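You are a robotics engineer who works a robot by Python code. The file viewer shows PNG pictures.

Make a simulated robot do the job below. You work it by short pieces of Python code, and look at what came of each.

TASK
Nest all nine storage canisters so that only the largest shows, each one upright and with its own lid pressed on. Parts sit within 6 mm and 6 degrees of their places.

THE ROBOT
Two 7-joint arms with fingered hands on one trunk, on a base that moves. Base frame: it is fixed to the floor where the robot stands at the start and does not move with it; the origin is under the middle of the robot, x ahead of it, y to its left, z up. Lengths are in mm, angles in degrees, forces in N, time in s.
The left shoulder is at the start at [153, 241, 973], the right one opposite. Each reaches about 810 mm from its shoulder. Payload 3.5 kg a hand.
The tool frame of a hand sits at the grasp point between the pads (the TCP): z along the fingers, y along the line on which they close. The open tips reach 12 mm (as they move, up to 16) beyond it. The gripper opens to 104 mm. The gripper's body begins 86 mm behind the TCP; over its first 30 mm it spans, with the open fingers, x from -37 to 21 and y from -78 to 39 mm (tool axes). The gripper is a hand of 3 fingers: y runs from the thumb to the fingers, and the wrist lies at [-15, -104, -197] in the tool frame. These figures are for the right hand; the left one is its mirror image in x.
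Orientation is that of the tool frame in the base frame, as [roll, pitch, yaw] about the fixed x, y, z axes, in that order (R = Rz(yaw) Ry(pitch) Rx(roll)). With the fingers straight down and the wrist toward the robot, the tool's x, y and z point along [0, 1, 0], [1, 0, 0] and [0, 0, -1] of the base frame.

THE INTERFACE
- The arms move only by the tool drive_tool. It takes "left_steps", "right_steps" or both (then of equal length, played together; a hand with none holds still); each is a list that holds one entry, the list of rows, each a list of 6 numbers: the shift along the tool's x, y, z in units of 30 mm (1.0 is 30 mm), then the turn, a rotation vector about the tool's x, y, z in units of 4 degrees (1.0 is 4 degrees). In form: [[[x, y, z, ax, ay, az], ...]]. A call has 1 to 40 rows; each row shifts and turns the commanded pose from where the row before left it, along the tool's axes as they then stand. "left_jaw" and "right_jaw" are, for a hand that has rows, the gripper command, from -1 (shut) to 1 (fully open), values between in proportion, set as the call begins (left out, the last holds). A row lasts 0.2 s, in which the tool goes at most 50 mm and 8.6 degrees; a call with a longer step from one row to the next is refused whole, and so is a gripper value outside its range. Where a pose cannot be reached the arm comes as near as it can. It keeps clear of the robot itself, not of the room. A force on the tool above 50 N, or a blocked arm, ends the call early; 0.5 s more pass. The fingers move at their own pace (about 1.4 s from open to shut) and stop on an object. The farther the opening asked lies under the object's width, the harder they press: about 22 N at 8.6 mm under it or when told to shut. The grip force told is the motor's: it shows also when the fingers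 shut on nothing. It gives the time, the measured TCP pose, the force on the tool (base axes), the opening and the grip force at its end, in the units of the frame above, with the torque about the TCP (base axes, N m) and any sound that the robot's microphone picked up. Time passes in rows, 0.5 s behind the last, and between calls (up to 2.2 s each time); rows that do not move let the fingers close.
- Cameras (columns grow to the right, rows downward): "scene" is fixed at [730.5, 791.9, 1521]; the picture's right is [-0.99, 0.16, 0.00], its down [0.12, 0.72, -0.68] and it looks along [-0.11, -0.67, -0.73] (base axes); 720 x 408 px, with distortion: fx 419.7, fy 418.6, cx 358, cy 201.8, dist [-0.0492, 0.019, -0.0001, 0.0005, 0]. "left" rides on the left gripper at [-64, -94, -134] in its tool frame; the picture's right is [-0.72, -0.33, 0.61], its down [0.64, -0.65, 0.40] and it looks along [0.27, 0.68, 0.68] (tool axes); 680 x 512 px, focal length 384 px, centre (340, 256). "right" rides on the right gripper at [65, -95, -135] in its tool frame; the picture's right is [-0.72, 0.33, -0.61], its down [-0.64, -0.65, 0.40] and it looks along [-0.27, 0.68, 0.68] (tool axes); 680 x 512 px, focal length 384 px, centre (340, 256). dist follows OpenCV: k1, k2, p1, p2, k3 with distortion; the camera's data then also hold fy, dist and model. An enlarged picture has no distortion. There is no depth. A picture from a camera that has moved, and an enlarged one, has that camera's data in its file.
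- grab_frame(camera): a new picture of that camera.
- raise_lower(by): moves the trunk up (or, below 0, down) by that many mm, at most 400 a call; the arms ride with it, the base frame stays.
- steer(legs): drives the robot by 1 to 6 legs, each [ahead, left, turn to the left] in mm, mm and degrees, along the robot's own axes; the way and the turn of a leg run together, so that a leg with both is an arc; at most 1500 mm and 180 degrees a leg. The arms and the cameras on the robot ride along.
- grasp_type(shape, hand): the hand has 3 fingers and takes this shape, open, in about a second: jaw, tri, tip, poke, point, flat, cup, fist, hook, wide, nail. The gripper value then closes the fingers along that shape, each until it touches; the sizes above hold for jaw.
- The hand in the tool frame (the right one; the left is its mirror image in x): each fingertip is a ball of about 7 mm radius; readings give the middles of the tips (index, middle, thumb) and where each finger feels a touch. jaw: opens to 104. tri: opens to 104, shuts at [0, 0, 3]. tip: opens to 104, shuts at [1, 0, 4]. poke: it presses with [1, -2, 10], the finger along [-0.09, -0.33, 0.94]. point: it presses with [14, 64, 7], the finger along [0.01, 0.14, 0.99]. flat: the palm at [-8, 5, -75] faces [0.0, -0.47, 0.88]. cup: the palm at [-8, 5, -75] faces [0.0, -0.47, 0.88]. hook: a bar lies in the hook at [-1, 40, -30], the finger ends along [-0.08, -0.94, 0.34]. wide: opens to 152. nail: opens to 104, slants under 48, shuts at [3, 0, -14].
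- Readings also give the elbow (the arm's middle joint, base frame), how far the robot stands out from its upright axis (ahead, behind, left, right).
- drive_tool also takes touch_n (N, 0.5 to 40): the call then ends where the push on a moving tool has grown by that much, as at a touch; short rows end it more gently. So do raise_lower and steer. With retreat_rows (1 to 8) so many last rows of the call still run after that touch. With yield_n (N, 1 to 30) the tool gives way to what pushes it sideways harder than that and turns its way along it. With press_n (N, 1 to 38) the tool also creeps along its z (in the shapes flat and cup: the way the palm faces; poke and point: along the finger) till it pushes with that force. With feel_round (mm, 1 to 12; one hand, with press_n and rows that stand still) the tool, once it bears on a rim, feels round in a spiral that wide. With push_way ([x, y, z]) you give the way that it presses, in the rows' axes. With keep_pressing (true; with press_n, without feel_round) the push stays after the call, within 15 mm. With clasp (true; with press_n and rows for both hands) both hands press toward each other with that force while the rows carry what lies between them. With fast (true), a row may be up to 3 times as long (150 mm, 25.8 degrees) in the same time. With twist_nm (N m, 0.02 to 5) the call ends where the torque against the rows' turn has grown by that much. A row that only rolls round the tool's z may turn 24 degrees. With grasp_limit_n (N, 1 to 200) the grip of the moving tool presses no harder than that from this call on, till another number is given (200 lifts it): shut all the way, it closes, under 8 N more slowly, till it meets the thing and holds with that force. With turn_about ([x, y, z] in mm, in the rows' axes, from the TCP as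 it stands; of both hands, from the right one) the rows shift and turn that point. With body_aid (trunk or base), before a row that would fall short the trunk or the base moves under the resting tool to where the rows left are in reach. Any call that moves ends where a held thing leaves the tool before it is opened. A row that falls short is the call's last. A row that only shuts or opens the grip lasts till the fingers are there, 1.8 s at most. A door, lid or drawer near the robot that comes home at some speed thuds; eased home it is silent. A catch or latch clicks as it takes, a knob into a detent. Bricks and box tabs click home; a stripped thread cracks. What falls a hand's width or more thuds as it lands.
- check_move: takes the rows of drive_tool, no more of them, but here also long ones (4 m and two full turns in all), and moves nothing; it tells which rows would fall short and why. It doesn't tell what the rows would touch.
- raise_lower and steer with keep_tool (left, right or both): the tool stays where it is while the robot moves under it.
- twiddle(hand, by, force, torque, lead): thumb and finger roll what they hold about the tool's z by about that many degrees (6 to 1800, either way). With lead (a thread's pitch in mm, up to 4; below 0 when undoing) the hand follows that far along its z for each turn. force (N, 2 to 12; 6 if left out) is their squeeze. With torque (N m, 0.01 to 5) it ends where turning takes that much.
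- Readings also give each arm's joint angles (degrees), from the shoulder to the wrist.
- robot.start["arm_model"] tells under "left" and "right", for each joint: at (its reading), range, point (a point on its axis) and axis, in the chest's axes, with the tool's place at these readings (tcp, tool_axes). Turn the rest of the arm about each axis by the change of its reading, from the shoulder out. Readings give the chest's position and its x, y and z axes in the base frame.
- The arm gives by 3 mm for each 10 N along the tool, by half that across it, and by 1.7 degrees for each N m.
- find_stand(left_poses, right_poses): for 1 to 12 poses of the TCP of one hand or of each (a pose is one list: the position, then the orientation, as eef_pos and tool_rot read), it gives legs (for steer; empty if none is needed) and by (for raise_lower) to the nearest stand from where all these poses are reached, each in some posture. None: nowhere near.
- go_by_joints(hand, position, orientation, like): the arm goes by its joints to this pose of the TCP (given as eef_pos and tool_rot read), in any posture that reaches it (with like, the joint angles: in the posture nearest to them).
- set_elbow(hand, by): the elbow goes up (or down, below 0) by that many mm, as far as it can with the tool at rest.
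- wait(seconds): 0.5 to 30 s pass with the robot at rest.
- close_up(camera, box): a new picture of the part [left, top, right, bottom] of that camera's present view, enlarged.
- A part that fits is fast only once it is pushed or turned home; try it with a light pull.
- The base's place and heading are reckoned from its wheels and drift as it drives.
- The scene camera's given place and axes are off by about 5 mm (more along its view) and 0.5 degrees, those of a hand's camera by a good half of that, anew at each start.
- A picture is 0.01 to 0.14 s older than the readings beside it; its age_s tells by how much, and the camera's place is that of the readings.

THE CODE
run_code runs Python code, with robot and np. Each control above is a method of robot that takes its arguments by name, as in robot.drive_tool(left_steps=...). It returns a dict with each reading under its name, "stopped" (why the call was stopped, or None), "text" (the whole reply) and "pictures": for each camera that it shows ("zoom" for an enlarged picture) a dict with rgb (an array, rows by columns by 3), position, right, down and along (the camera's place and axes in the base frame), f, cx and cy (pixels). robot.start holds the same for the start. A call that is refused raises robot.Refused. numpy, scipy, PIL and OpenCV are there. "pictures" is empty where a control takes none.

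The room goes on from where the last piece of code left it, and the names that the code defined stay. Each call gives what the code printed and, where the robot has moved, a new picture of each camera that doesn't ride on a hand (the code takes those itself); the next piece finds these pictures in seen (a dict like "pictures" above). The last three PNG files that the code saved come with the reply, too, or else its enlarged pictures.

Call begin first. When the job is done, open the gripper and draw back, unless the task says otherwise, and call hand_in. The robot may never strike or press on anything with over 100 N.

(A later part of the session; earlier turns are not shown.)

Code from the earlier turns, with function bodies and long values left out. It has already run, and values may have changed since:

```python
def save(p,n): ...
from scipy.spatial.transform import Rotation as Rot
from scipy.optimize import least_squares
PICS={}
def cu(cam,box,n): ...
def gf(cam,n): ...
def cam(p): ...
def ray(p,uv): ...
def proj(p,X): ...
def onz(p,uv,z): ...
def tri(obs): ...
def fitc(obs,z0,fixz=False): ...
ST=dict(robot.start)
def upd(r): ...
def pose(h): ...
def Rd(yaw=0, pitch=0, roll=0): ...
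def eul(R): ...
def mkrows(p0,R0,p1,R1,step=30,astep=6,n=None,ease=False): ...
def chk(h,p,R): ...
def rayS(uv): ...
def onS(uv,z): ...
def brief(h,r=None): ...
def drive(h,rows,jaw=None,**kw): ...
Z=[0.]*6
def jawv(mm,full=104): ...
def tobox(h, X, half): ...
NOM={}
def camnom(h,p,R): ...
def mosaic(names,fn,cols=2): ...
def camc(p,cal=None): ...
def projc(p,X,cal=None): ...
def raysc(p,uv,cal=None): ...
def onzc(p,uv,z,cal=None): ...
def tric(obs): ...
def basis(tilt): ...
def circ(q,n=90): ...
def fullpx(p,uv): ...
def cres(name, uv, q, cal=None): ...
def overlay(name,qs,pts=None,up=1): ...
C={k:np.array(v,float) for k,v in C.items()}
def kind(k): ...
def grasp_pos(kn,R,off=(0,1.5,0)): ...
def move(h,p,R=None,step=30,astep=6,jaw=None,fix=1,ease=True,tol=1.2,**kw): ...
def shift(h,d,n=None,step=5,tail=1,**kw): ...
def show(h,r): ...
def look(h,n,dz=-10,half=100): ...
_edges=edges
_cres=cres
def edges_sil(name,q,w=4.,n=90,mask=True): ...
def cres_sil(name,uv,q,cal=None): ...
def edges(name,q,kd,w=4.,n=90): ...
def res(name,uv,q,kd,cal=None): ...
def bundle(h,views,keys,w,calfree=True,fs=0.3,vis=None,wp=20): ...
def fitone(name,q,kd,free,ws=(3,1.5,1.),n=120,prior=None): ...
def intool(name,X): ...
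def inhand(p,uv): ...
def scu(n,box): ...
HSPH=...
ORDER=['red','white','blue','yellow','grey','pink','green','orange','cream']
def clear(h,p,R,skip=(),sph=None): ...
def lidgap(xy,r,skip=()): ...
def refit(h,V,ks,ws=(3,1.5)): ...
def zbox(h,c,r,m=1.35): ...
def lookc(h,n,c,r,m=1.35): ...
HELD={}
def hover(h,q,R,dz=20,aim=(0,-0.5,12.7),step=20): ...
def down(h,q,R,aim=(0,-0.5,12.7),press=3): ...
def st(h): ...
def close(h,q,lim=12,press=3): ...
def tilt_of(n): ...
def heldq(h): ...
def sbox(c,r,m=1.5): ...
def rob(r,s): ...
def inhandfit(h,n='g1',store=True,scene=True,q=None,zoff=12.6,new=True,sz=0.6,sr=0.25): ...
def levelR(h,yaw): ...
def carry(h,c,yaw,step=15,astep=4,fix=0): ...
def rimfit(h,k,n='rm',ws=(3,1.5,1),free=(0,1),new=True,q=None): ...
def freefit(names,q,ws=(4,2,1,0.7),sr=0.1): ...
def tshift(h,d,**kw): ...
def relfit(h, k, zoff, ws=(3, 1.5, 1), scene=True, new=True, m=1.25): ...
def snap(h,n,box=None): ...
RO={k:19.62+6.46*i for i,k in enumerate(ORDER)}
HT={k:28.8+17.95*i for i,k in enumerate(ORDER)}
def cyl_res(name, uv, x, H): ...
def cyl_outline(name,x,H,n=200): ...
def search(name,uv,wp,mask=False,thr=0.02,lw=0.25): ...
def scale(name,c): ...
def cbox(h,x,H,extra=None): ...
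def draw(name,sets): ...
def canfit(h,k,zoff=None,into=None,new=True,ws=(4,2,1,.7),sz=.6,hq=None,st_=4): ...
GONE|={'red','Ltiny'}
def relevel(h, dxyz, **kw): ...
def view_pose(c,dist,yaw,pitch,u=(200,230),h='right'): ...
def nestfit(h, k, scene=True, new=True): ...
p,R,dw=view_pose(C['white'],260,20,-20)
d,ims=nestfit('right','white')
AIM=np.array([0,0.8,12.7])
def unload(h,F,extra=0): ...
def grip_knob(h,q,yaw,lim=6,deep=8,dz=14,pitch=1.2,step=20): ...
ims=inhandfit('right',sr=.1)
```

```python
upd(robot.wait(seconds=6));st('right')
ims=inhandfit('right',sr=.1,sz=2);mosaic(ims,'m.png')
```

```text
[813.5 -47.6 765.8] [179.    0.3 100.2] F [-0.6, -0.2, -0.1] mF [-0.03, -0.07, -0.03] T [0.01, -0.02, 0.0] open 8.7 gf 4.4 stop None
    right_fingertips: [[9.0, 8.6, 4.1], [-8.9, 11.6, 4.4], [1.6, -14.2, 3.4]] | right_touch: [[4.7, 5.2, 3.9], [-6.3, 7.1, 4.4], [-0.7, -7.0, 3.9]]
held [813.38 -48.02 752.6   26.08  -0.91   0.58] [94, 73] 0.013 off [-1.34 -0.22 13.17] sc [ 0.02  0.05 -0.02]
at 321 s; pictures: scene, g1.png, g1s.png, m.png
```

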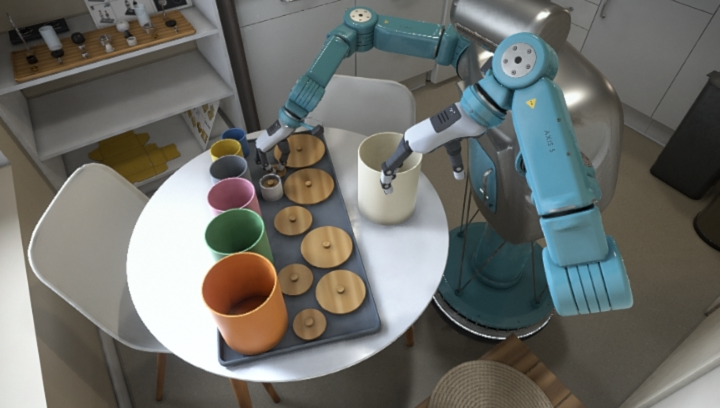

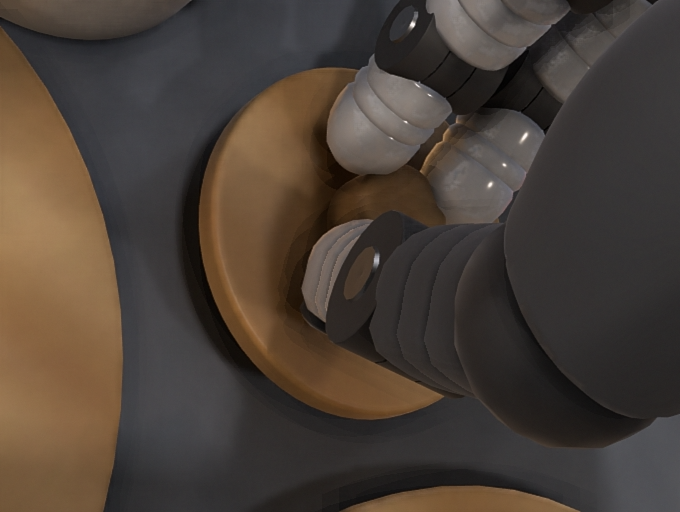

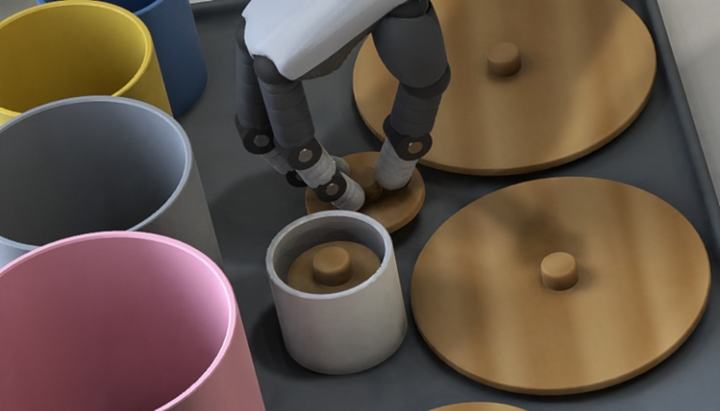

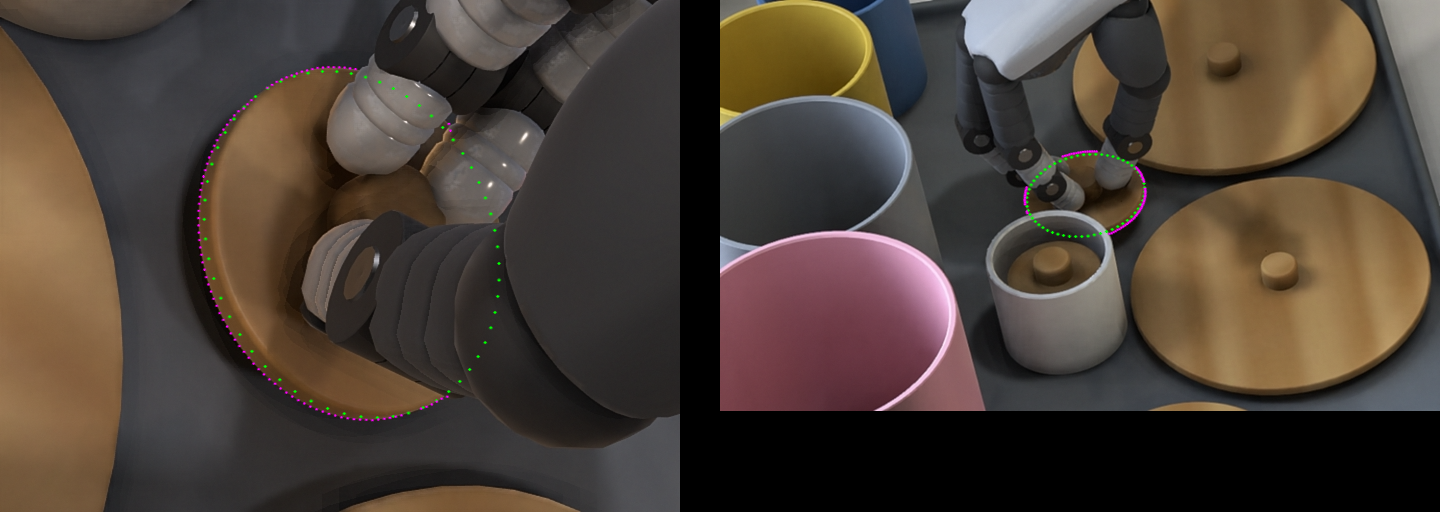

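```python
GONE|={'Lsmall'}
q=heldq('right')
carry('right',[q[0],q[1],806],22,step=14,astep=6)
carry('right',[*C['white'][:2],C['white'][2]+20],55,step=15,astep=7);drive('right',[Z]*1);st('right')
d,ims=relfit('right','white',12.9);mosaic(ims,'m.png')
```

```text
[823.6  21.5 817.8] [178.2  -0.6 145.3] F [-0.5, 0.0, 0.0] mF [0.23, 0.05, 0.01] T [0.0, 0.02, -0.01] open 7.8 gf 4.4 stop None
    right_fingertips: [[9.0, 8.6, 4.1], [-8.9, 11.6, 4.4], [-1.1, -12.6, 3.0]] | right_touch: [[3.7, 4.7, 3.7], [-6.2, 7.0, 3.9], [-1.5, -7.3, 3.9]]
lid-rim [-0.79  0.02 18.87] tilt [ 1.92 -0.05] rim vs map [-0.49 -0.5   0.32] off [-1.67  0.05 13.38] [(88, 55), (100, 86)] sc [ 0.17  0.18 -0.16]
at 326 s; pictures: scene, ra.png, rs.png, m.png
```

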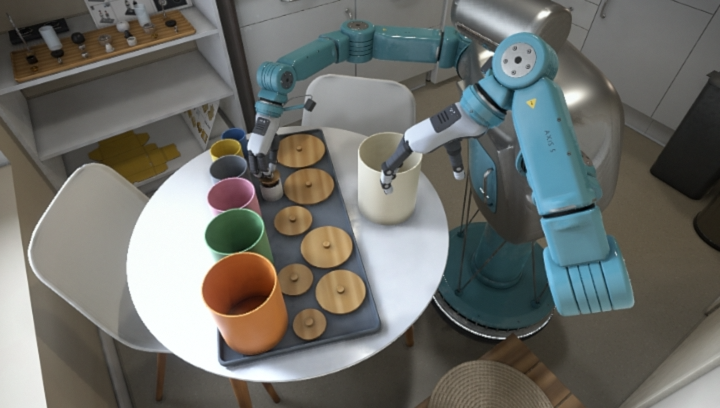

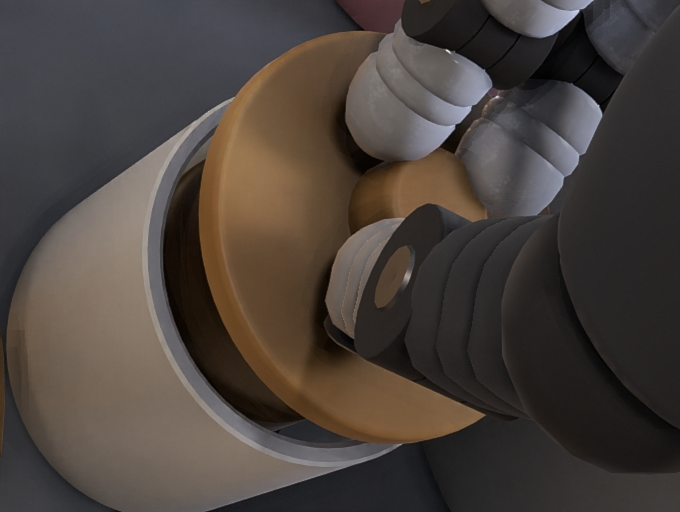

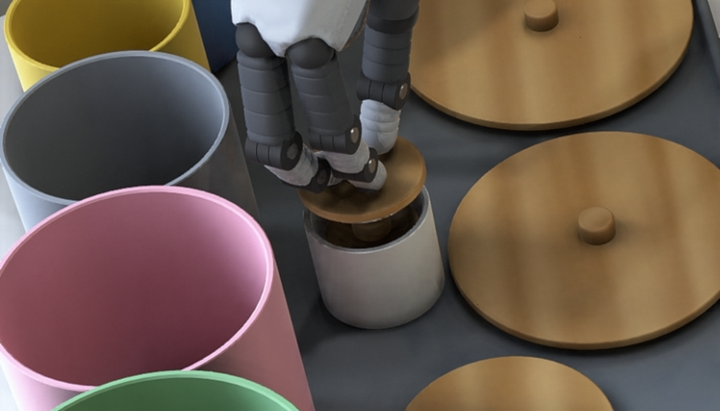

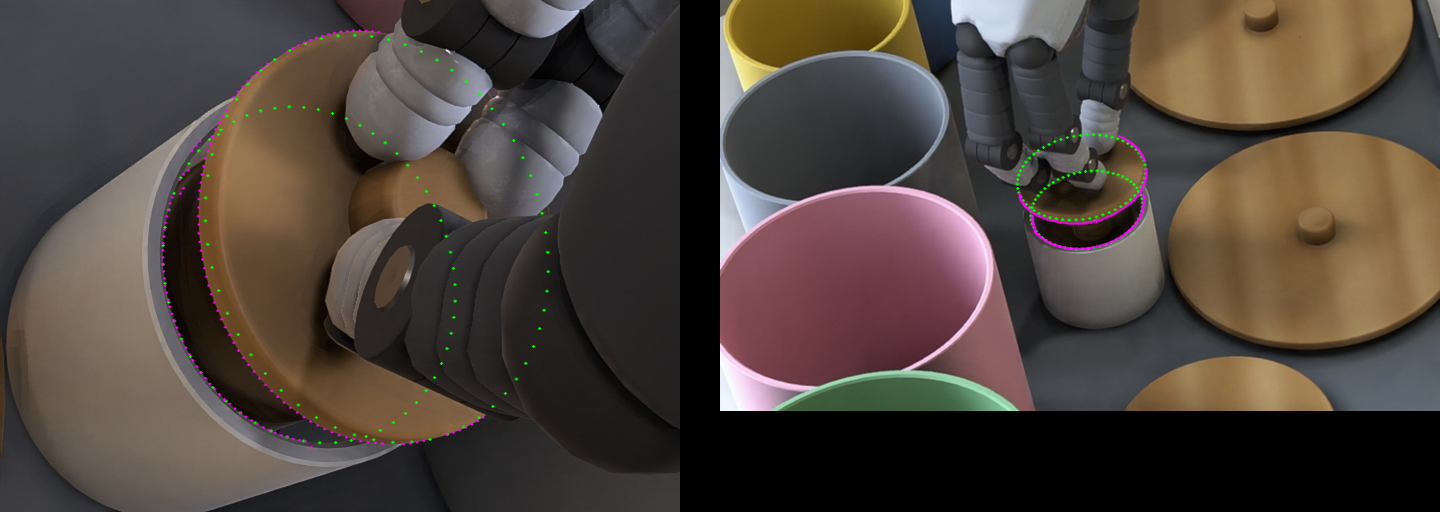

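```python
def seat(h,k,d):
    relevel(h,[-d[0],-d[1],-(d[2]-9)],tail=1)
    r=shift(h,[0,0,-10],step=1.5,touch_n=2,tail=0);st(h)
    r=drive(h,[Z]*6,press_n=3);st(h)
    q=heldq(h);print('lid above rim',q[:3]-C[k][:3])
    lookc(h,'t1',C[k],RO[k]+3,1.3);scu('s1',sbox(C[k],RO[k]))
seat('right','white',d)
```

```text
[824.4  21.8 798.8] [179.7   0.7 145.3] F [0.4, -0.2, 1.3] mF [0.23, 0.05, 0.01] T [0.02, 0.0, 0.02] open 7.3 gf 5.0 stop stopped in row 7 (right hand): the force on the tool changed by as much as was asked; the commanded pose now lies on the row's line, as far along as the tool got
    right_fingertips: [[8.8, 6.9, 3.8], [-8.9, 11.6, 4.4], [-1.1, -12.6, 3.0]] | right_touch: [[4.6, 4.0, 3.7], [-6.7, 6.8, 4.2], [-1.2, -6.8, 4.3]] | stopped in row 7 (right hand): the force on the tool changed by as much as was asked; the commanded pose now lies on the row's line, as far along as the tool got
  [824.3  21.7 798.4] [179.7   0.7 145.3] F [1.0, -0.4, 2.5] mF [0.11, -0.29, 2.4] T [-0.04, -0.01, 0.02] open 7.9 gf 6.0 stop None
    right_fingertips: [[8.8, 6.9, 3.8], [-8.9, 11.6, 4.4], [-1.1, -12.6, 3.0]] | right_touch: [[5.0, 3.4, 3.7], [-6.2, 7.6, 4.6], [-1.4, -7.9, 5.7]]
lid above rim [-0.72 -0.48  0.32]
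at 330 s; pictures: scene, t1.png, s1.png
```

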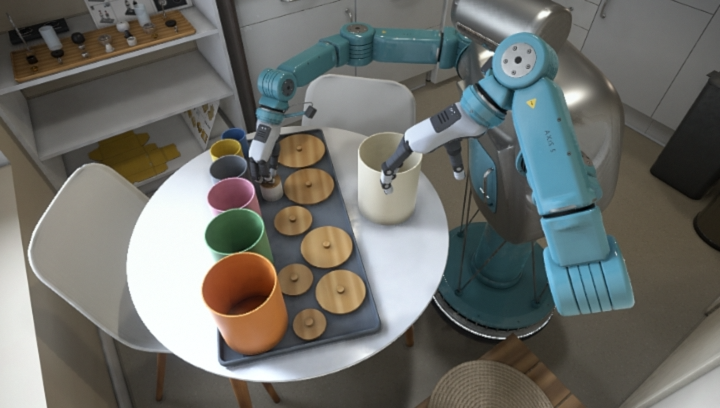

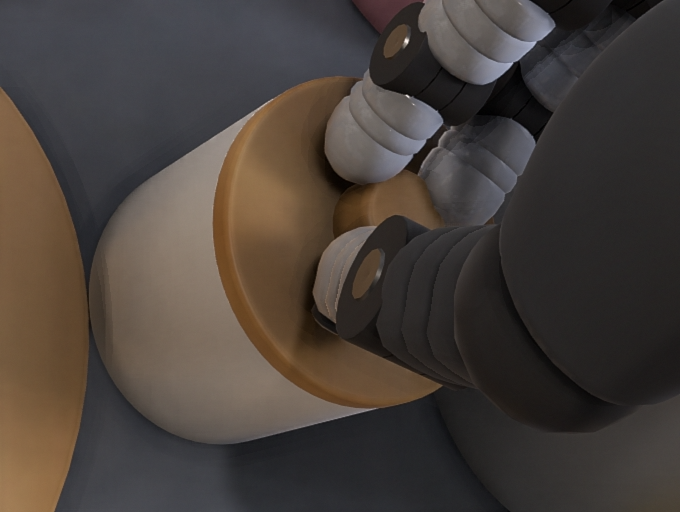

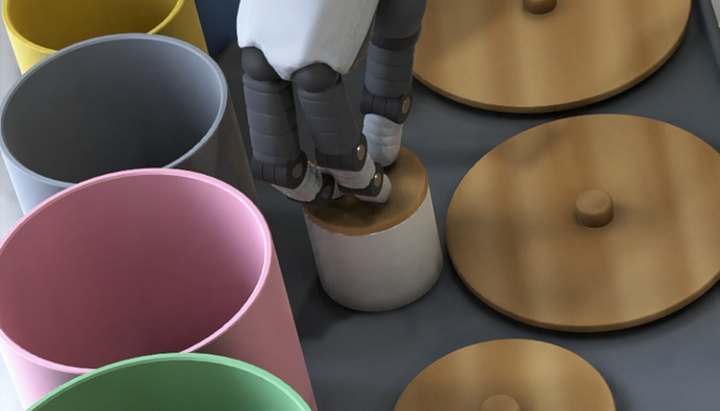

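```python
def presshome(h,Fs=(7,14,22,30)):
    for F in Fs:
        r=drive(h,[Z]*8,press_n=F);st(h)
        if 'heard' in r['text']:return F,True
    return F,False
F,ok=presshome('right');print(F,ok)
```

```text
[824.3  21.8 798.3] [179.6   0.7 145.3] F [0.1, -1.3, 6.1] mF [-0.21, -0.93, 6.53] T [-0.06, 0.06, 0.01] open 7.9 gf 5.9 stop None
    right_fingertips: [[8.8, 6.9, 3.8], [-8.9, 11.6, 4.4], [-1.1, -12.6, 3.0]] | right_touch: [[4.4, 4.9, 5.3], [-6.4, 6.7, 4.8], [1.5, -10.3, 6.6]]
  [824.   21.9 800.3] [179.5   0.8 145.3] F [0.1, -2.0, 13.6] mF [-0.47, -1.88, 12.91] T [-0.13, 0.1, -0.01] open 7.3 gf 5.8 stop None
    right_fingertips: [[8.8, 6.9, 3.8], [-6.7, 10.5, 3.0], [-1.1, -12.6, 3.0]] | right_touch: [[4.5, 5.4, 6.4], [-5.9, 7.0, 3.3], [0.7, -12.7, 8.9]] | heard: snap
14 True
at 334 s; pictures: scene
```

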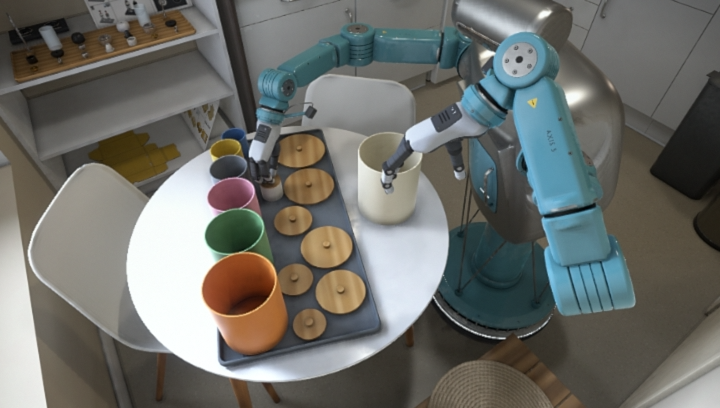

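```python
unload('right',14,7);drive('right',[Z]*2);st('right')
HELD['right']['off'][2]=12.8
d,ims=canfit('right','white',sz=1.5)
upd(robot.wait(seconds=8));st('right')
d,ims=canfit('right','white',sz=1.5);mosaic(ims,'m.png')
```

```text
[824.7  22.9 806.5] [179.8   0.7 145.3] F [-0.6, 0.4, -1.0] mF [0.21, 0.03, -0.66] T [0.01, -0.02, -0.03] open 6.5 gf 6.2 stop None
    right_fingertips: [[8.8, 6.9, 3.8], [-7.3, 12.1, 3.7], [0.0, -12.6, 3.0]] | right_touch: [[4.7, 3.7, 4.7], [-5.2, 6.8, 5.2], [-1.2, -6.9, 4.6]]
can [825.59  22.65 793.94  26.08   1.81   0.5 ] H 0.1 off [-0.72 -0.17 12.95] bot [825.16  24.19 745.22] [(112, 0, 0.01), (169, 0, 0.16)] sc [-0.41 -0.15  0.3 ]
  [824.7  23.  806.2] [179.8   0.7 145.3] F [0.3, -0.5, -0.4] mF [-0.03, 0.01, -0.47] T [-0.04, 0.02, -0.02] open 7.6 gf 3.8 stop None
    right_fingertips: [[8.8, 6.9, 3.8], [-9.3, 11.3, 4.3], [-0.8, -12.9, 2.9]] | right_touch: [[3.4, 3.6, 4.1], [-7.2, 6.9, 4.7], [-1.7, -8.1, 4.9]]
can [825.81  22.23 793.56  26.08   2.86   1.77] H -0.1 off [-1.19 -0.41 13.08] bot [824.31  24.66 744.9 ] [(113, 0, 0.02), (166, 0, 0.14)] sc [-0.43 -0.13  0.25]
at 344 s; pictures: scene, ca.png, cs.png, m.png
```

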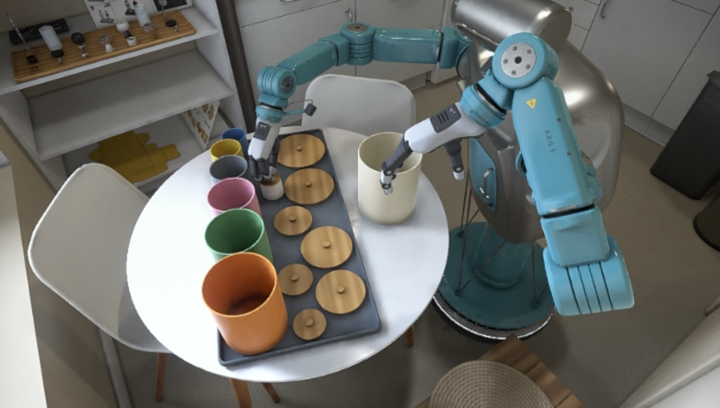

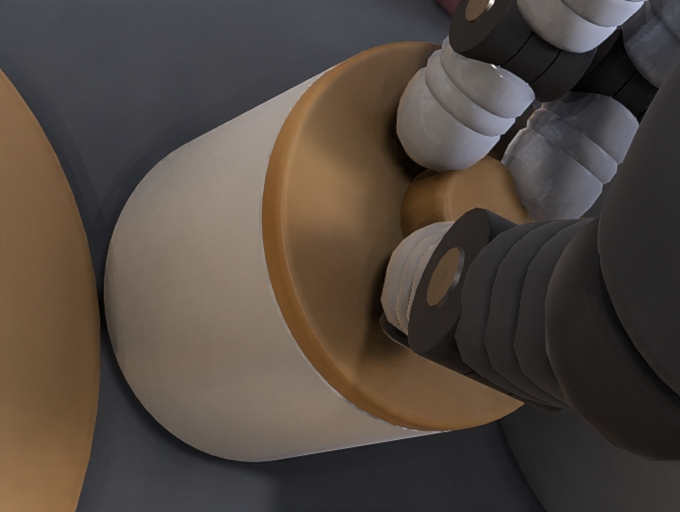

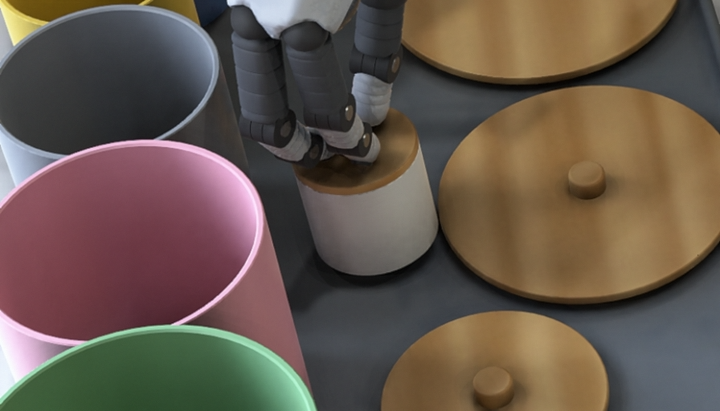

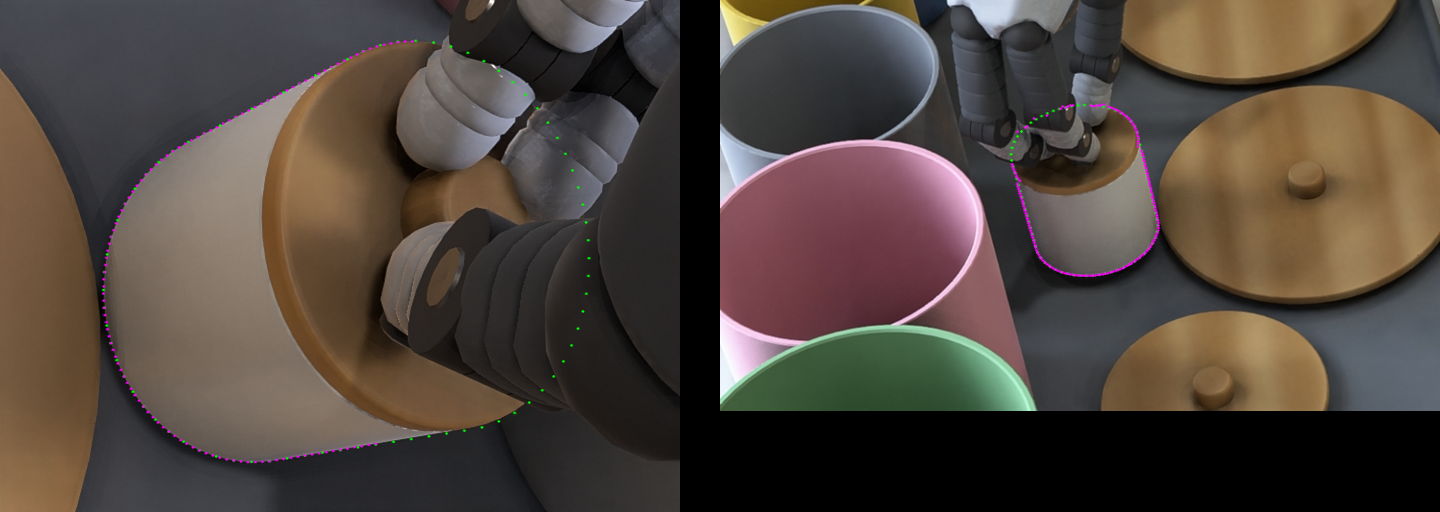

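```python
GONE|={'white'}
def path(h,wps,step=20,astep=7):
    # wps: list of (position, R); one call, eased at both ends
    p0,R0=pose(h);P=[p0]+[np.array(w[0],float) for w in wps];Rs=[R0]+[w[1] for w in wps]
    L=[max(np.linalg.norm(P[i+1]-P[i])/step,np.degrees(Rot.from_matrix(Rs[i].T@Rs[i+1]).magnitude())/astep,1e-3) for i in range(len(wps))]
    S=np.r_[0,np.cumsum(L)];n=int(np.ceil(S[-1]))+3
    w=np.minimum(1,np.minimum(np.arange(1,n+1),np.arange(n,0,-1))/3.);s=np.r_[0,np.cumsum(w)/w.sum()]*S[-1]
    from scipy.spatial.transform import Slerp
    sl=Slerp(S,Rot.from_matrix(np.array(Rs)));s=np.clip(s,0,S[-1]);RR=sl(s).as_matrix();PP=np.array([np.interp(s,S,np.array(P)[:,j]) for j in range(3)]).T
    rows=[list(map(float,np.r_[RR[i].T@(PP[i+1]-PP[i])/30,Rot.from_matrix(RR[i].T@RR[i+1]).as_rotvec(degrees=True)/4])) for i in range(n)]
    return rows,PP,RR
def run_path(h,wps,step=20,astep=7,skip=(),dry=False,minc=4,**kw):
    rows,PP,RR=path(h,wps,step,astep)
    worst={}
    for p,R in zip(PP,RR):
        for k,v in clear(h,p,R,skip).items():worst[k]=min(worst.get(k,99),v)
    if len(rows)<=40:
        c=robot.check_move(**{h+'_steps':[rows]})['text'].split('\n')[0]
    else:
        r2,_,_=path(h,wps,step*len(rows)/32,astep*len(rows)/32);c=robot.check_move(**{h+'_steps':[r2[:40]]})['text'].split('\n')[0]
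    ok=c.startswith('every') and min(list(worst.values())+[99])>=minc
    if dry or not ok or worst:print('rows',len(rows),worst,c[:260])
    if dry:return ok
    if not ok:raise RuntimeError('path not clear')
    for i in range(0,len(rows),39):
        r=drive(h,rows[i:i+39]+([Z] if i+39>=len(rows) else []),**kw)
        if r['stopped']:st(h);raise RuntimeError(r['stopped'])
    return r
def hp(h,c,yaw):
    R=levelR(h,yaw);return np.array(c[:3],float)-R@HELD[h]['off'],R
zb=C['blue'][2]+13+HT['white']+2
run_path('right',[hp('right',[824,15,822],52),hp('right',[828,-60,828],25),hp('right',[845,-130,zb],0),hp('right',[*C['blue'][:2],zb],-8)],step=16);st('right')
d,ims=canfit('right','white',into='blue',sz=1);mosaic(ims,'m.png')
```

```text
rows 20 {'grey': 14.4, 'pink': 20.9} every row is in reach
  [ 918.5 -156.5  878.8] [-178.8    4.    82.4] F [-0.3, 1.4, -1.0] mF [-0.03, 0.01, -0.47] T [0.02, -0.01, -0.01] open 7.8 gf 4.4 stop None
    right_fingertips: [[8.8, 6.9, 3.8], [-9.3, 11.3, 4.3], [-0.8, -12.9, 2.9]] | right_touch: [[4.0, 3.6, 4.5], [-5.7, 7.0, 4.7], [-1.0, -8.1, 5.2]]
can [ 918.61 -158.53  865.7    26.08   -0.03   -1.59] H 0.7 off [-1.15  0.09 13.12] bot [ 919.96 -158.56  816.97] [(109, 78, 0.04), (171, 48, 0.11)] sc [-0.83  0.85 -1.2 ]
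  bottom-rim [ 0.2  -1.01 13.66] top-rim [-1.15 -0.98] rim vs map [1.49 0.23 0.33]
at 349 s; pictures: scene, ca.png, cs.png, m.png
```

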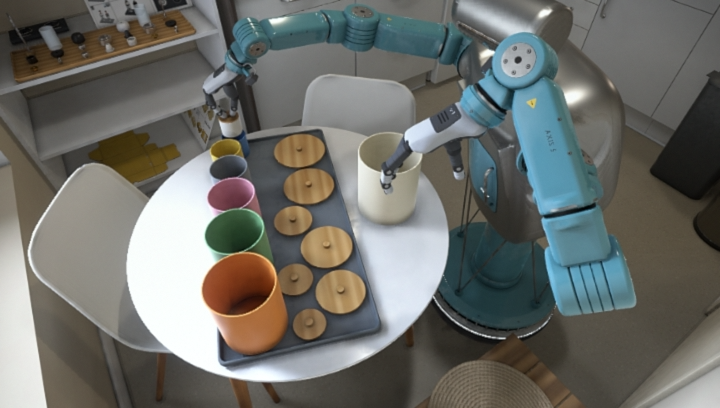

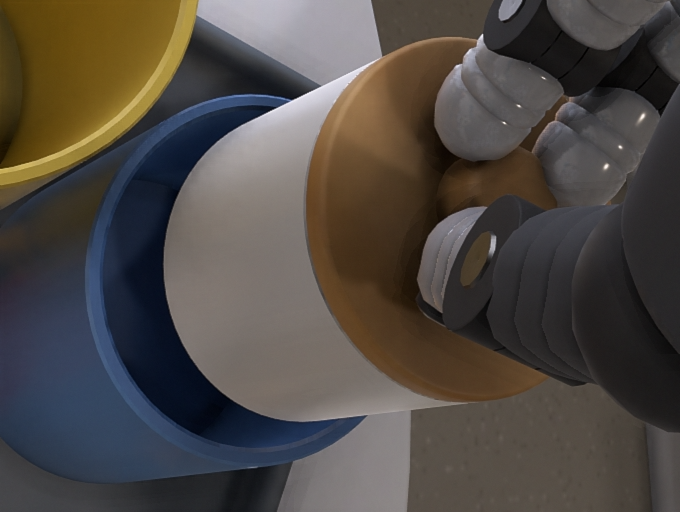

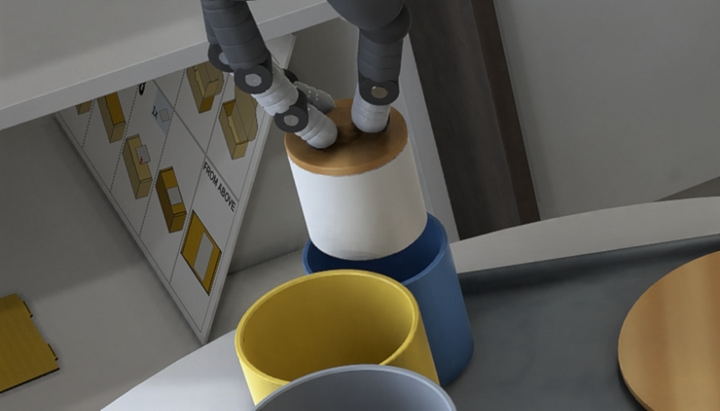

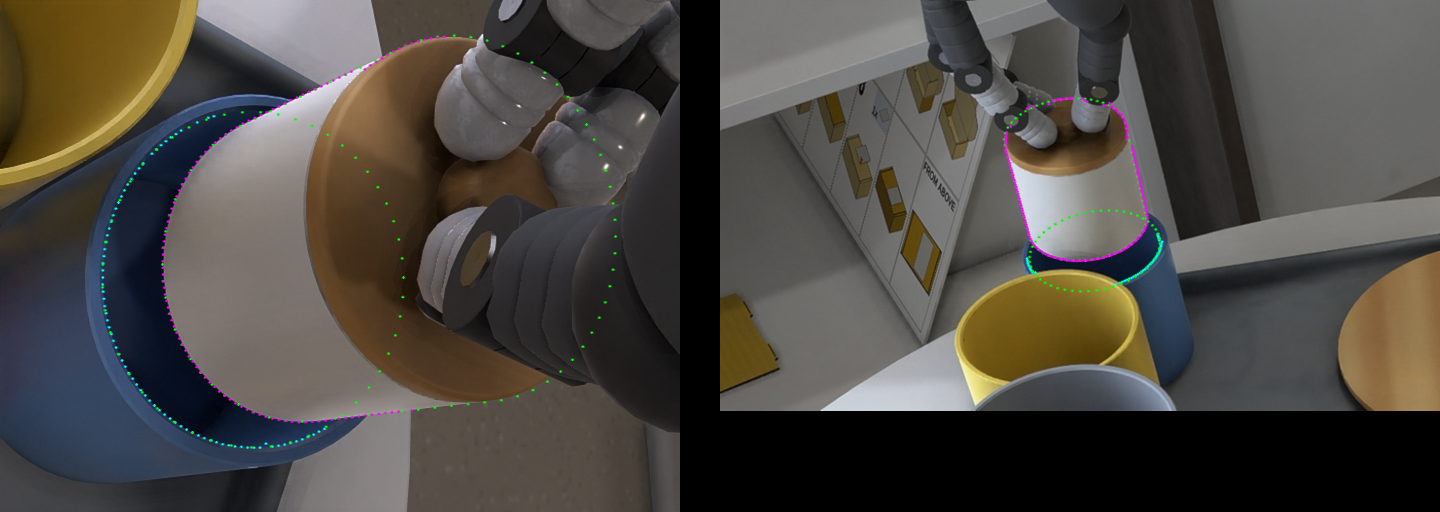

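```python
relevel('right',[1.1,1.0,-7],tail=0)
r=shift('right',[0,0,-72],step=4,touch_n=2,tail=0);st('right');print(heldq('right'))
if heldq('right')[2]<C['blue'][2]-9:
    r=drive('right',[Z]*7,jawv(19));st('right')
    r=shift('right',[0,0,30],step=5,tail=0);st('right');HELD.pop('right')
lookc('right','t1',C['blue'],33,1.3);scu('s1',sbox(C['blue'],30))
```

```text
[ 921.1 -155.3  859.6] [-177.2    3.9   82.5] F [0.1, -0.2, 2.1] mF [-0.03, 0.01, -0.47] T [-0.03, -0.01, -0.01] open 0.0 gf 5.1 stop stopped in row 5 (right hand): the force on the tool changed by as much as was asked; the commanded pose now lies on the row's line, as far along as the tool got
    right_fingertips: [[9.0, 1.6, 3.9], [-9.2, 3.0, 2.8], [0.0, -6.3, 3.7]] | stopped in row 5 (right hand): the force on the tool changed by as much as was asked; the commanded pose now lies on the row's line, as far along as the tool got
[ 920.29 -157.25  846.6    26.08    0.26   -0.03]
at 351 s; pictures: scene, t1.png, s1.png
```

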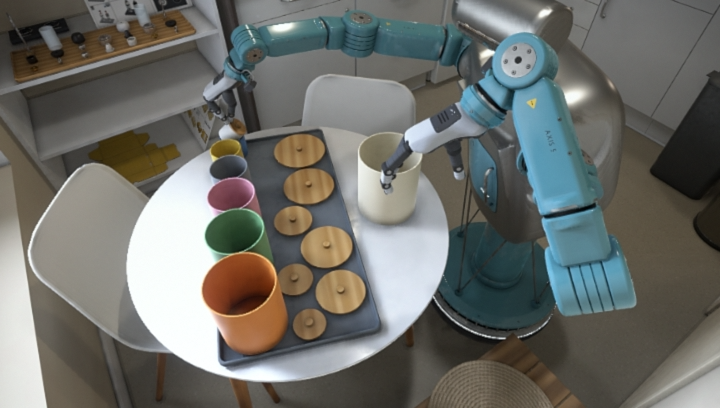

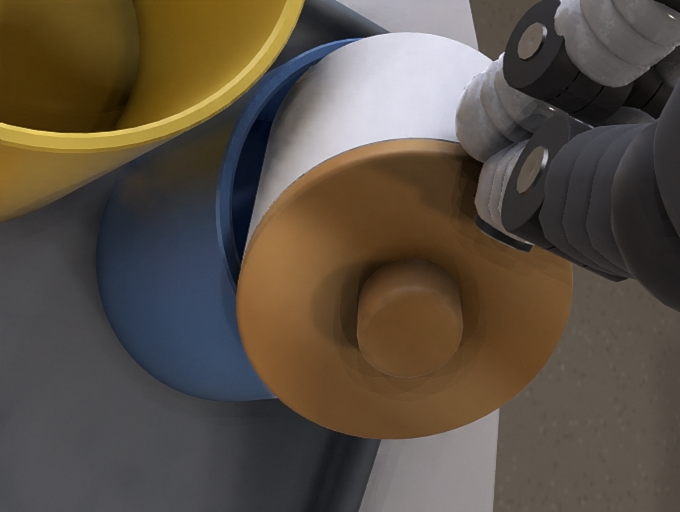

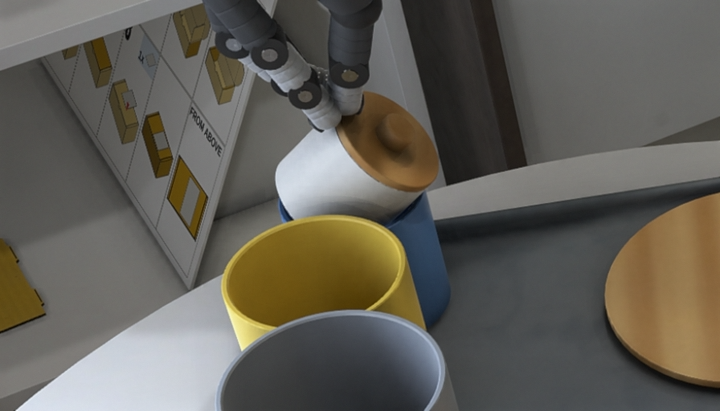

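```python
HELD.pop('right',None)
print(tric([('t1',(410,325)),('s1',(398,128))]))
kt=tric([('t1',(410,325)),('s1',(398,128))])[0]
def cylfree(names,x0,H,r,ws=(5,3,2,1,.7),masks=None):
    x=np.r_[x0[:3],x0[4:6],np.zeros(3*len(names))]
    def L(x,i):return np.r_[x[:3]+x[5+3*i:8+3*i],r,x[3:5]]
    for w in ws:
        E=[(i,v,search(v,cyl_outline(v,L(x,i),H),max(2,max(w,1.2 if PICS[v]['hand']=='scene' else 0)*scale(v,x)),mask=False)[0]) for i,v in enumerate(names)]
        f=lambda x:np.r_[np.concatenate([rob(cyl_res(v,a,L(x,i),H),.12*max(1,w))/(.8 if PICS[v]['hand']=='scene' else .4) for i,v,a in E]),x[5:]/.7]
        x=least_squares(f,x).x
    q=np.r_[x[:3],r,x[3:5]];a=basis(q[4:])[:,2];print('cyl',q,'axis',a,[round(float(np.median(abs(cyl_res(v,e,L(x,i),H)))),2) for i,v,e in E],x[5:])
    return q,[draw(v,[(cyl_outline(v,L(x,i),H,80),(0,255,0)),(e,(255,0,255))]) for i,v,e in E]
pts=[('t1',[(237,315),(275,400),(380,439),(500,408),(572,290),(258,200),(300,85),(400,33),(470,55)]),('s1',[(275,185),(300,145),(370,91),(420,115),(438,165),(410,192),(385,218)])]
s=least_squares(lambda x:np.r_[np.concatenate([cyl_res(n,np.array(u,float),np.r_[x[:3],RO['white'],x[3:]],48) for n,u in pts]),(x[:3]+basis(x[3:])[:,2]*10-kt)*.3],[*(kt+[7,0,-7]),0,-45]);print(s.x,s.fun)
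qW,ims=cylfree(['t1','s1'],np.r_[s.x[:3],0,s.x[3:]],48,RO['white'],ws=(2,1,.7));mosaic(ims,'m.png')
a=basis(qW[4:])[:,2];print('bottom centre',qW[:3]-a*48.7,'blue',C['blue'])
p,R=pose('right');print([p+R@np.array(t) for t in ST['right_fingertips']])
gf('left','t2');scu('s2',[150,70,330,210])
```

```text
(array([ 895.15, -152.  ,  840.76]), array([0.76, 0.76]))
[ 902.39 -152.16  836.02   -7.83  -42.67] [-0.48  0.07 -0.76 -0.54 -0.68 -0.67 -0.12  1.04 -0.3  -0.03 -2.13 -1.12  1.93  1.24 -1.5  -1.72  0.15  0.33  0.76]
cyl [ 902.11 -153.88  832.68   26.08   -5.29  -45.86] axis [-0.72  0.08  0.69] [0.04, 0.13] [ 0.8   0.02  0.12 -0.8  -0.02 -0.12]
bottom centre [ 937.01 -157.91  798.95] blue [ 918.26 -157.79  802.99   29.36]
[array([ 923.63, -146.85,  855.02]), array([ 922.71, -164.97,  857.29]), array([ 914.65, -154.68,  856.22])]
at 351 s; pictures: m.png, t2.png, s2.png
```

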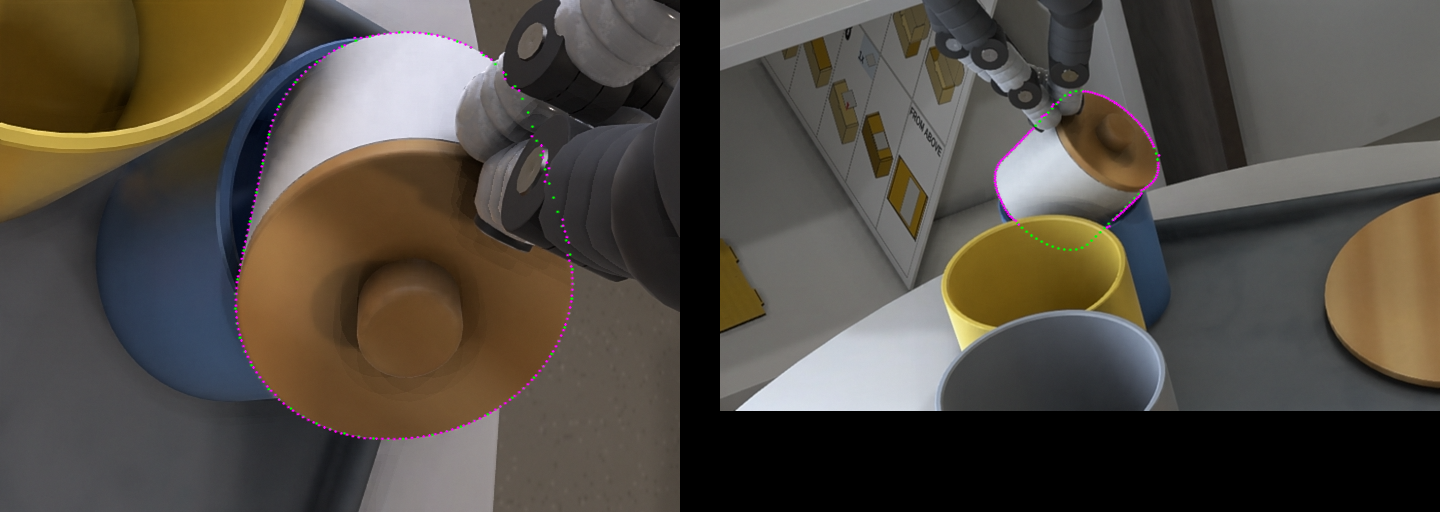

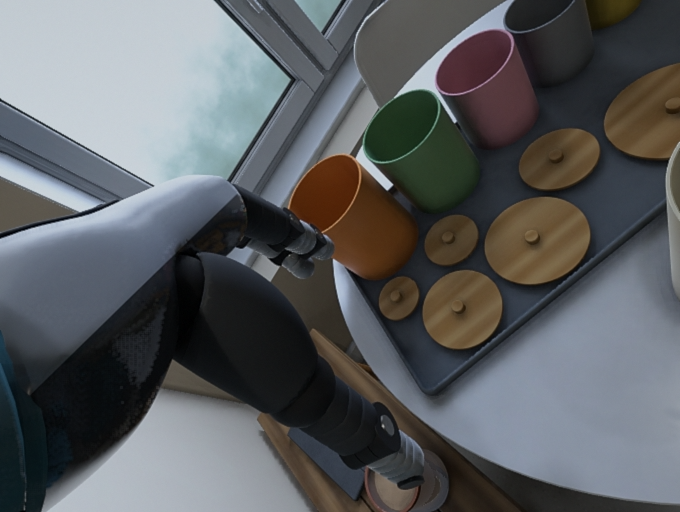

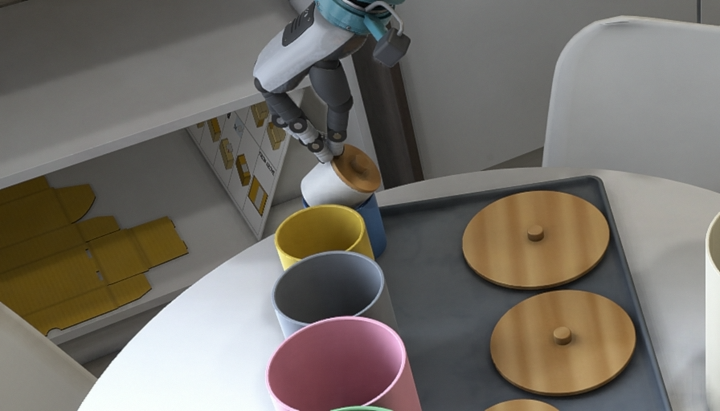

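```python
r=shift('right',[0,0,10],step=1.5,tail=0);st('right')
r=shift('right',[0,0,35],step=6,tail=1);st('right')
lookc('right','t1',qW[:3]+[10,0,-10],38,1.3);scu('s1',sbox(qW[:3]+[10,0,-15],30))
qW,ims=cylfree(['t1','s1'],qW,48,RO['white'],ws=(3,2,1,.7));mosaic(ims,'m.png')
def hand_at(o):
    S=HSPH.copy();e=(o-19)/2
    S[:6,1]+=e*np.array([1,.95,.85,.7,.4,0]);S[6:12,1]+=e*np.array([1,.9,.75,.55,.3,0]);S[12:17,1]-=e*np.array([1,.8,.6,.4,.2]);return S
for y in(30,45,55,65,75):
    Rt=basis(qW[4:6])@Rd(y,1);p=qW[:3]-Rt@[0,-.5,3.5-7]
    print(y,clear('right',p,Rt,[],hand_at(62)),chk('right',p,Rt)['text'][:150].split('\n')[0])
```

```text
[ 921.7 -155.6  868.9] [-176.9    3.9   82.4] F [0.1, -0.2, 0.8] mF [-0.03, 0.01, -0.47] T [0.03, 0.01, -0.02] open 0.0 gf 5.6 stop None
    right_fingertips: [[8.3, -0.2, 2.3], [-8.2, 2.8, 4.3], [-0.6, -7.0, 3.5]]
  [ 920.7 -155.4  903.9] [-176.9    3.9   82.4] F [0.1, -0.5, -0.4] mF [-0.03, 0.01, -0.47] T [-0.01, -0.02, 0.01] open 0.0 gf 6.1 stop None
    right_fingertips: [[8.3, -0.2, 2.3], [-9.1, 3.6, 3.1], [-0.9, -6.3, 3.3]]
cyl [ 901.95 -153.71  832.96   26.08   -5.26  -45.78] axis [-0.72  0.08  0.69] [0.06, 0.08] [ 0.6  -0.    0.11 -0.6   0.   -0.11]
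30 {'blue': -0.6, 'yellow': 19.0} every row is in reach
45 {'blue': 3.0, 'yellow': 12.3} every row is in reach
55 {'blue': 6.3, 'yellow': 7.6} every row is in reach
65 {'blue': 10.2, 'yellow': 2.8} every row is in reach
75 {'blue': 14.4, 'yellow': -1.8} every row is in reach
at 358 s; pictures: scene, t1.png, s1.png, m.png
```

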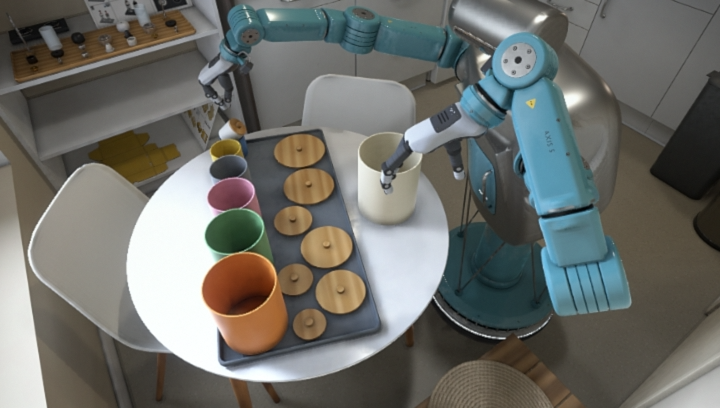

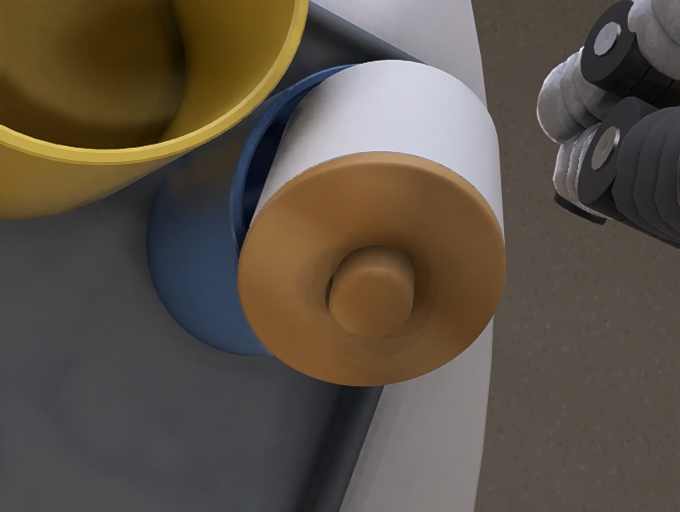

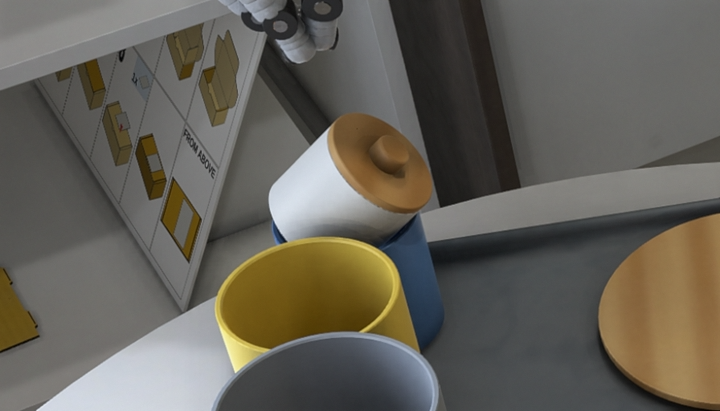

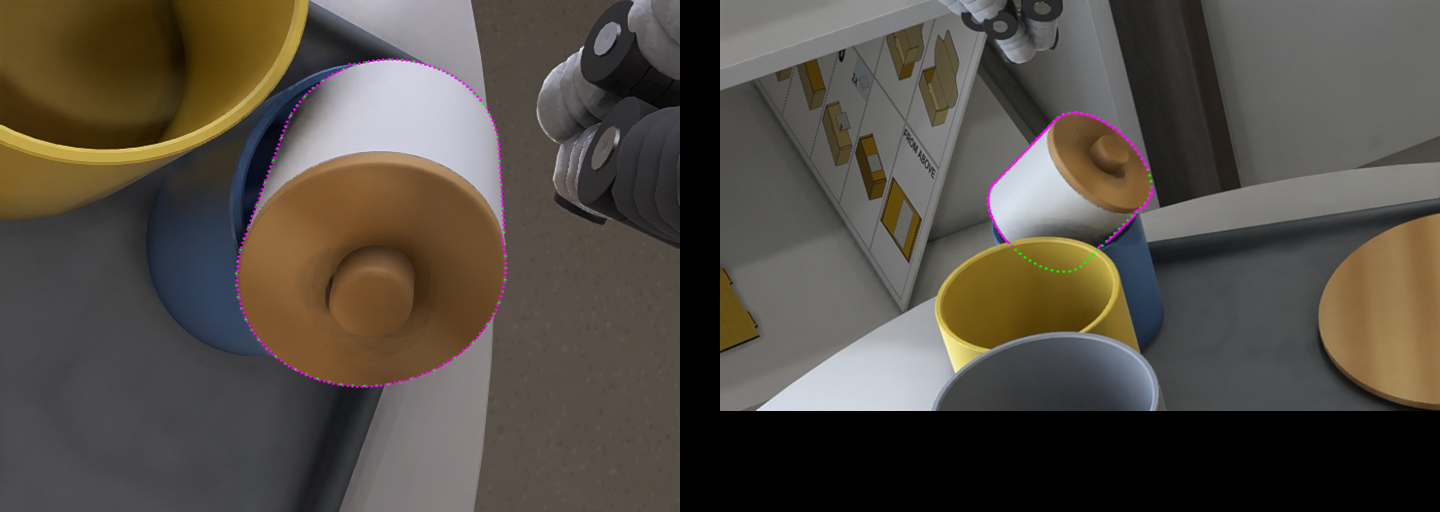

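```python
drive('right',[Z]*6,jawv(62));print(ST['right_fingertips'])
Rt=basis(qW[4:6])@Rd(55,1);pg=qW[:3]-Rt@[0,-.5,3.5-6.5]
run_path('right',[(np.array([860,-150,915.]),Rd(10,15)),(pg-Rt[:,2]*90,Rt),(pg-Rt[:,2]*25,Rt)],step=14,astep=5);drive('right',[Z]*2);st('right')
lookc('right','t1',qW[:3]+[10,0,-10],38,1.3);scu('s1',sbox(qW[:3]+[0,0,-5],40))
q,ims=cylfree(['t1','s1'],qW,48,RO['white'],ws=(2,1,.7));mosaic(ims,'m.png');print(intool('t1',q))
```

```text
[[8.6, 37.7, 4.0], [-8.5, 38.2, 3.6], [0.0, -38.8, 2.8]]
  [ 886.7 -152.6  847.5] [152.5  39.7 135.4] F [0.3, -0.1, 0.7] mF [0.32, -0.26, 0.28] T [0.0, -0.01, -0.01] open 61.9 gf 0.0 stop None
    right_fingertips: [[8.6, 37.7, 4.0], [-8.5, 38.2, 3.6], [0.0, -38.8, 2.8]]
cyl [ 901.18 -155.4   831.05   26.08   -5.22  -46.6 ] axis [-0.73  0.08  0.68] [0.08, 0.16] [-0.18  0.1  -0.28  0.18 -0.1   0.28]
[ 0.76 -1.76 22.93]
at 368 s; pictures: scene, t1.png, s1.png, m.png
```

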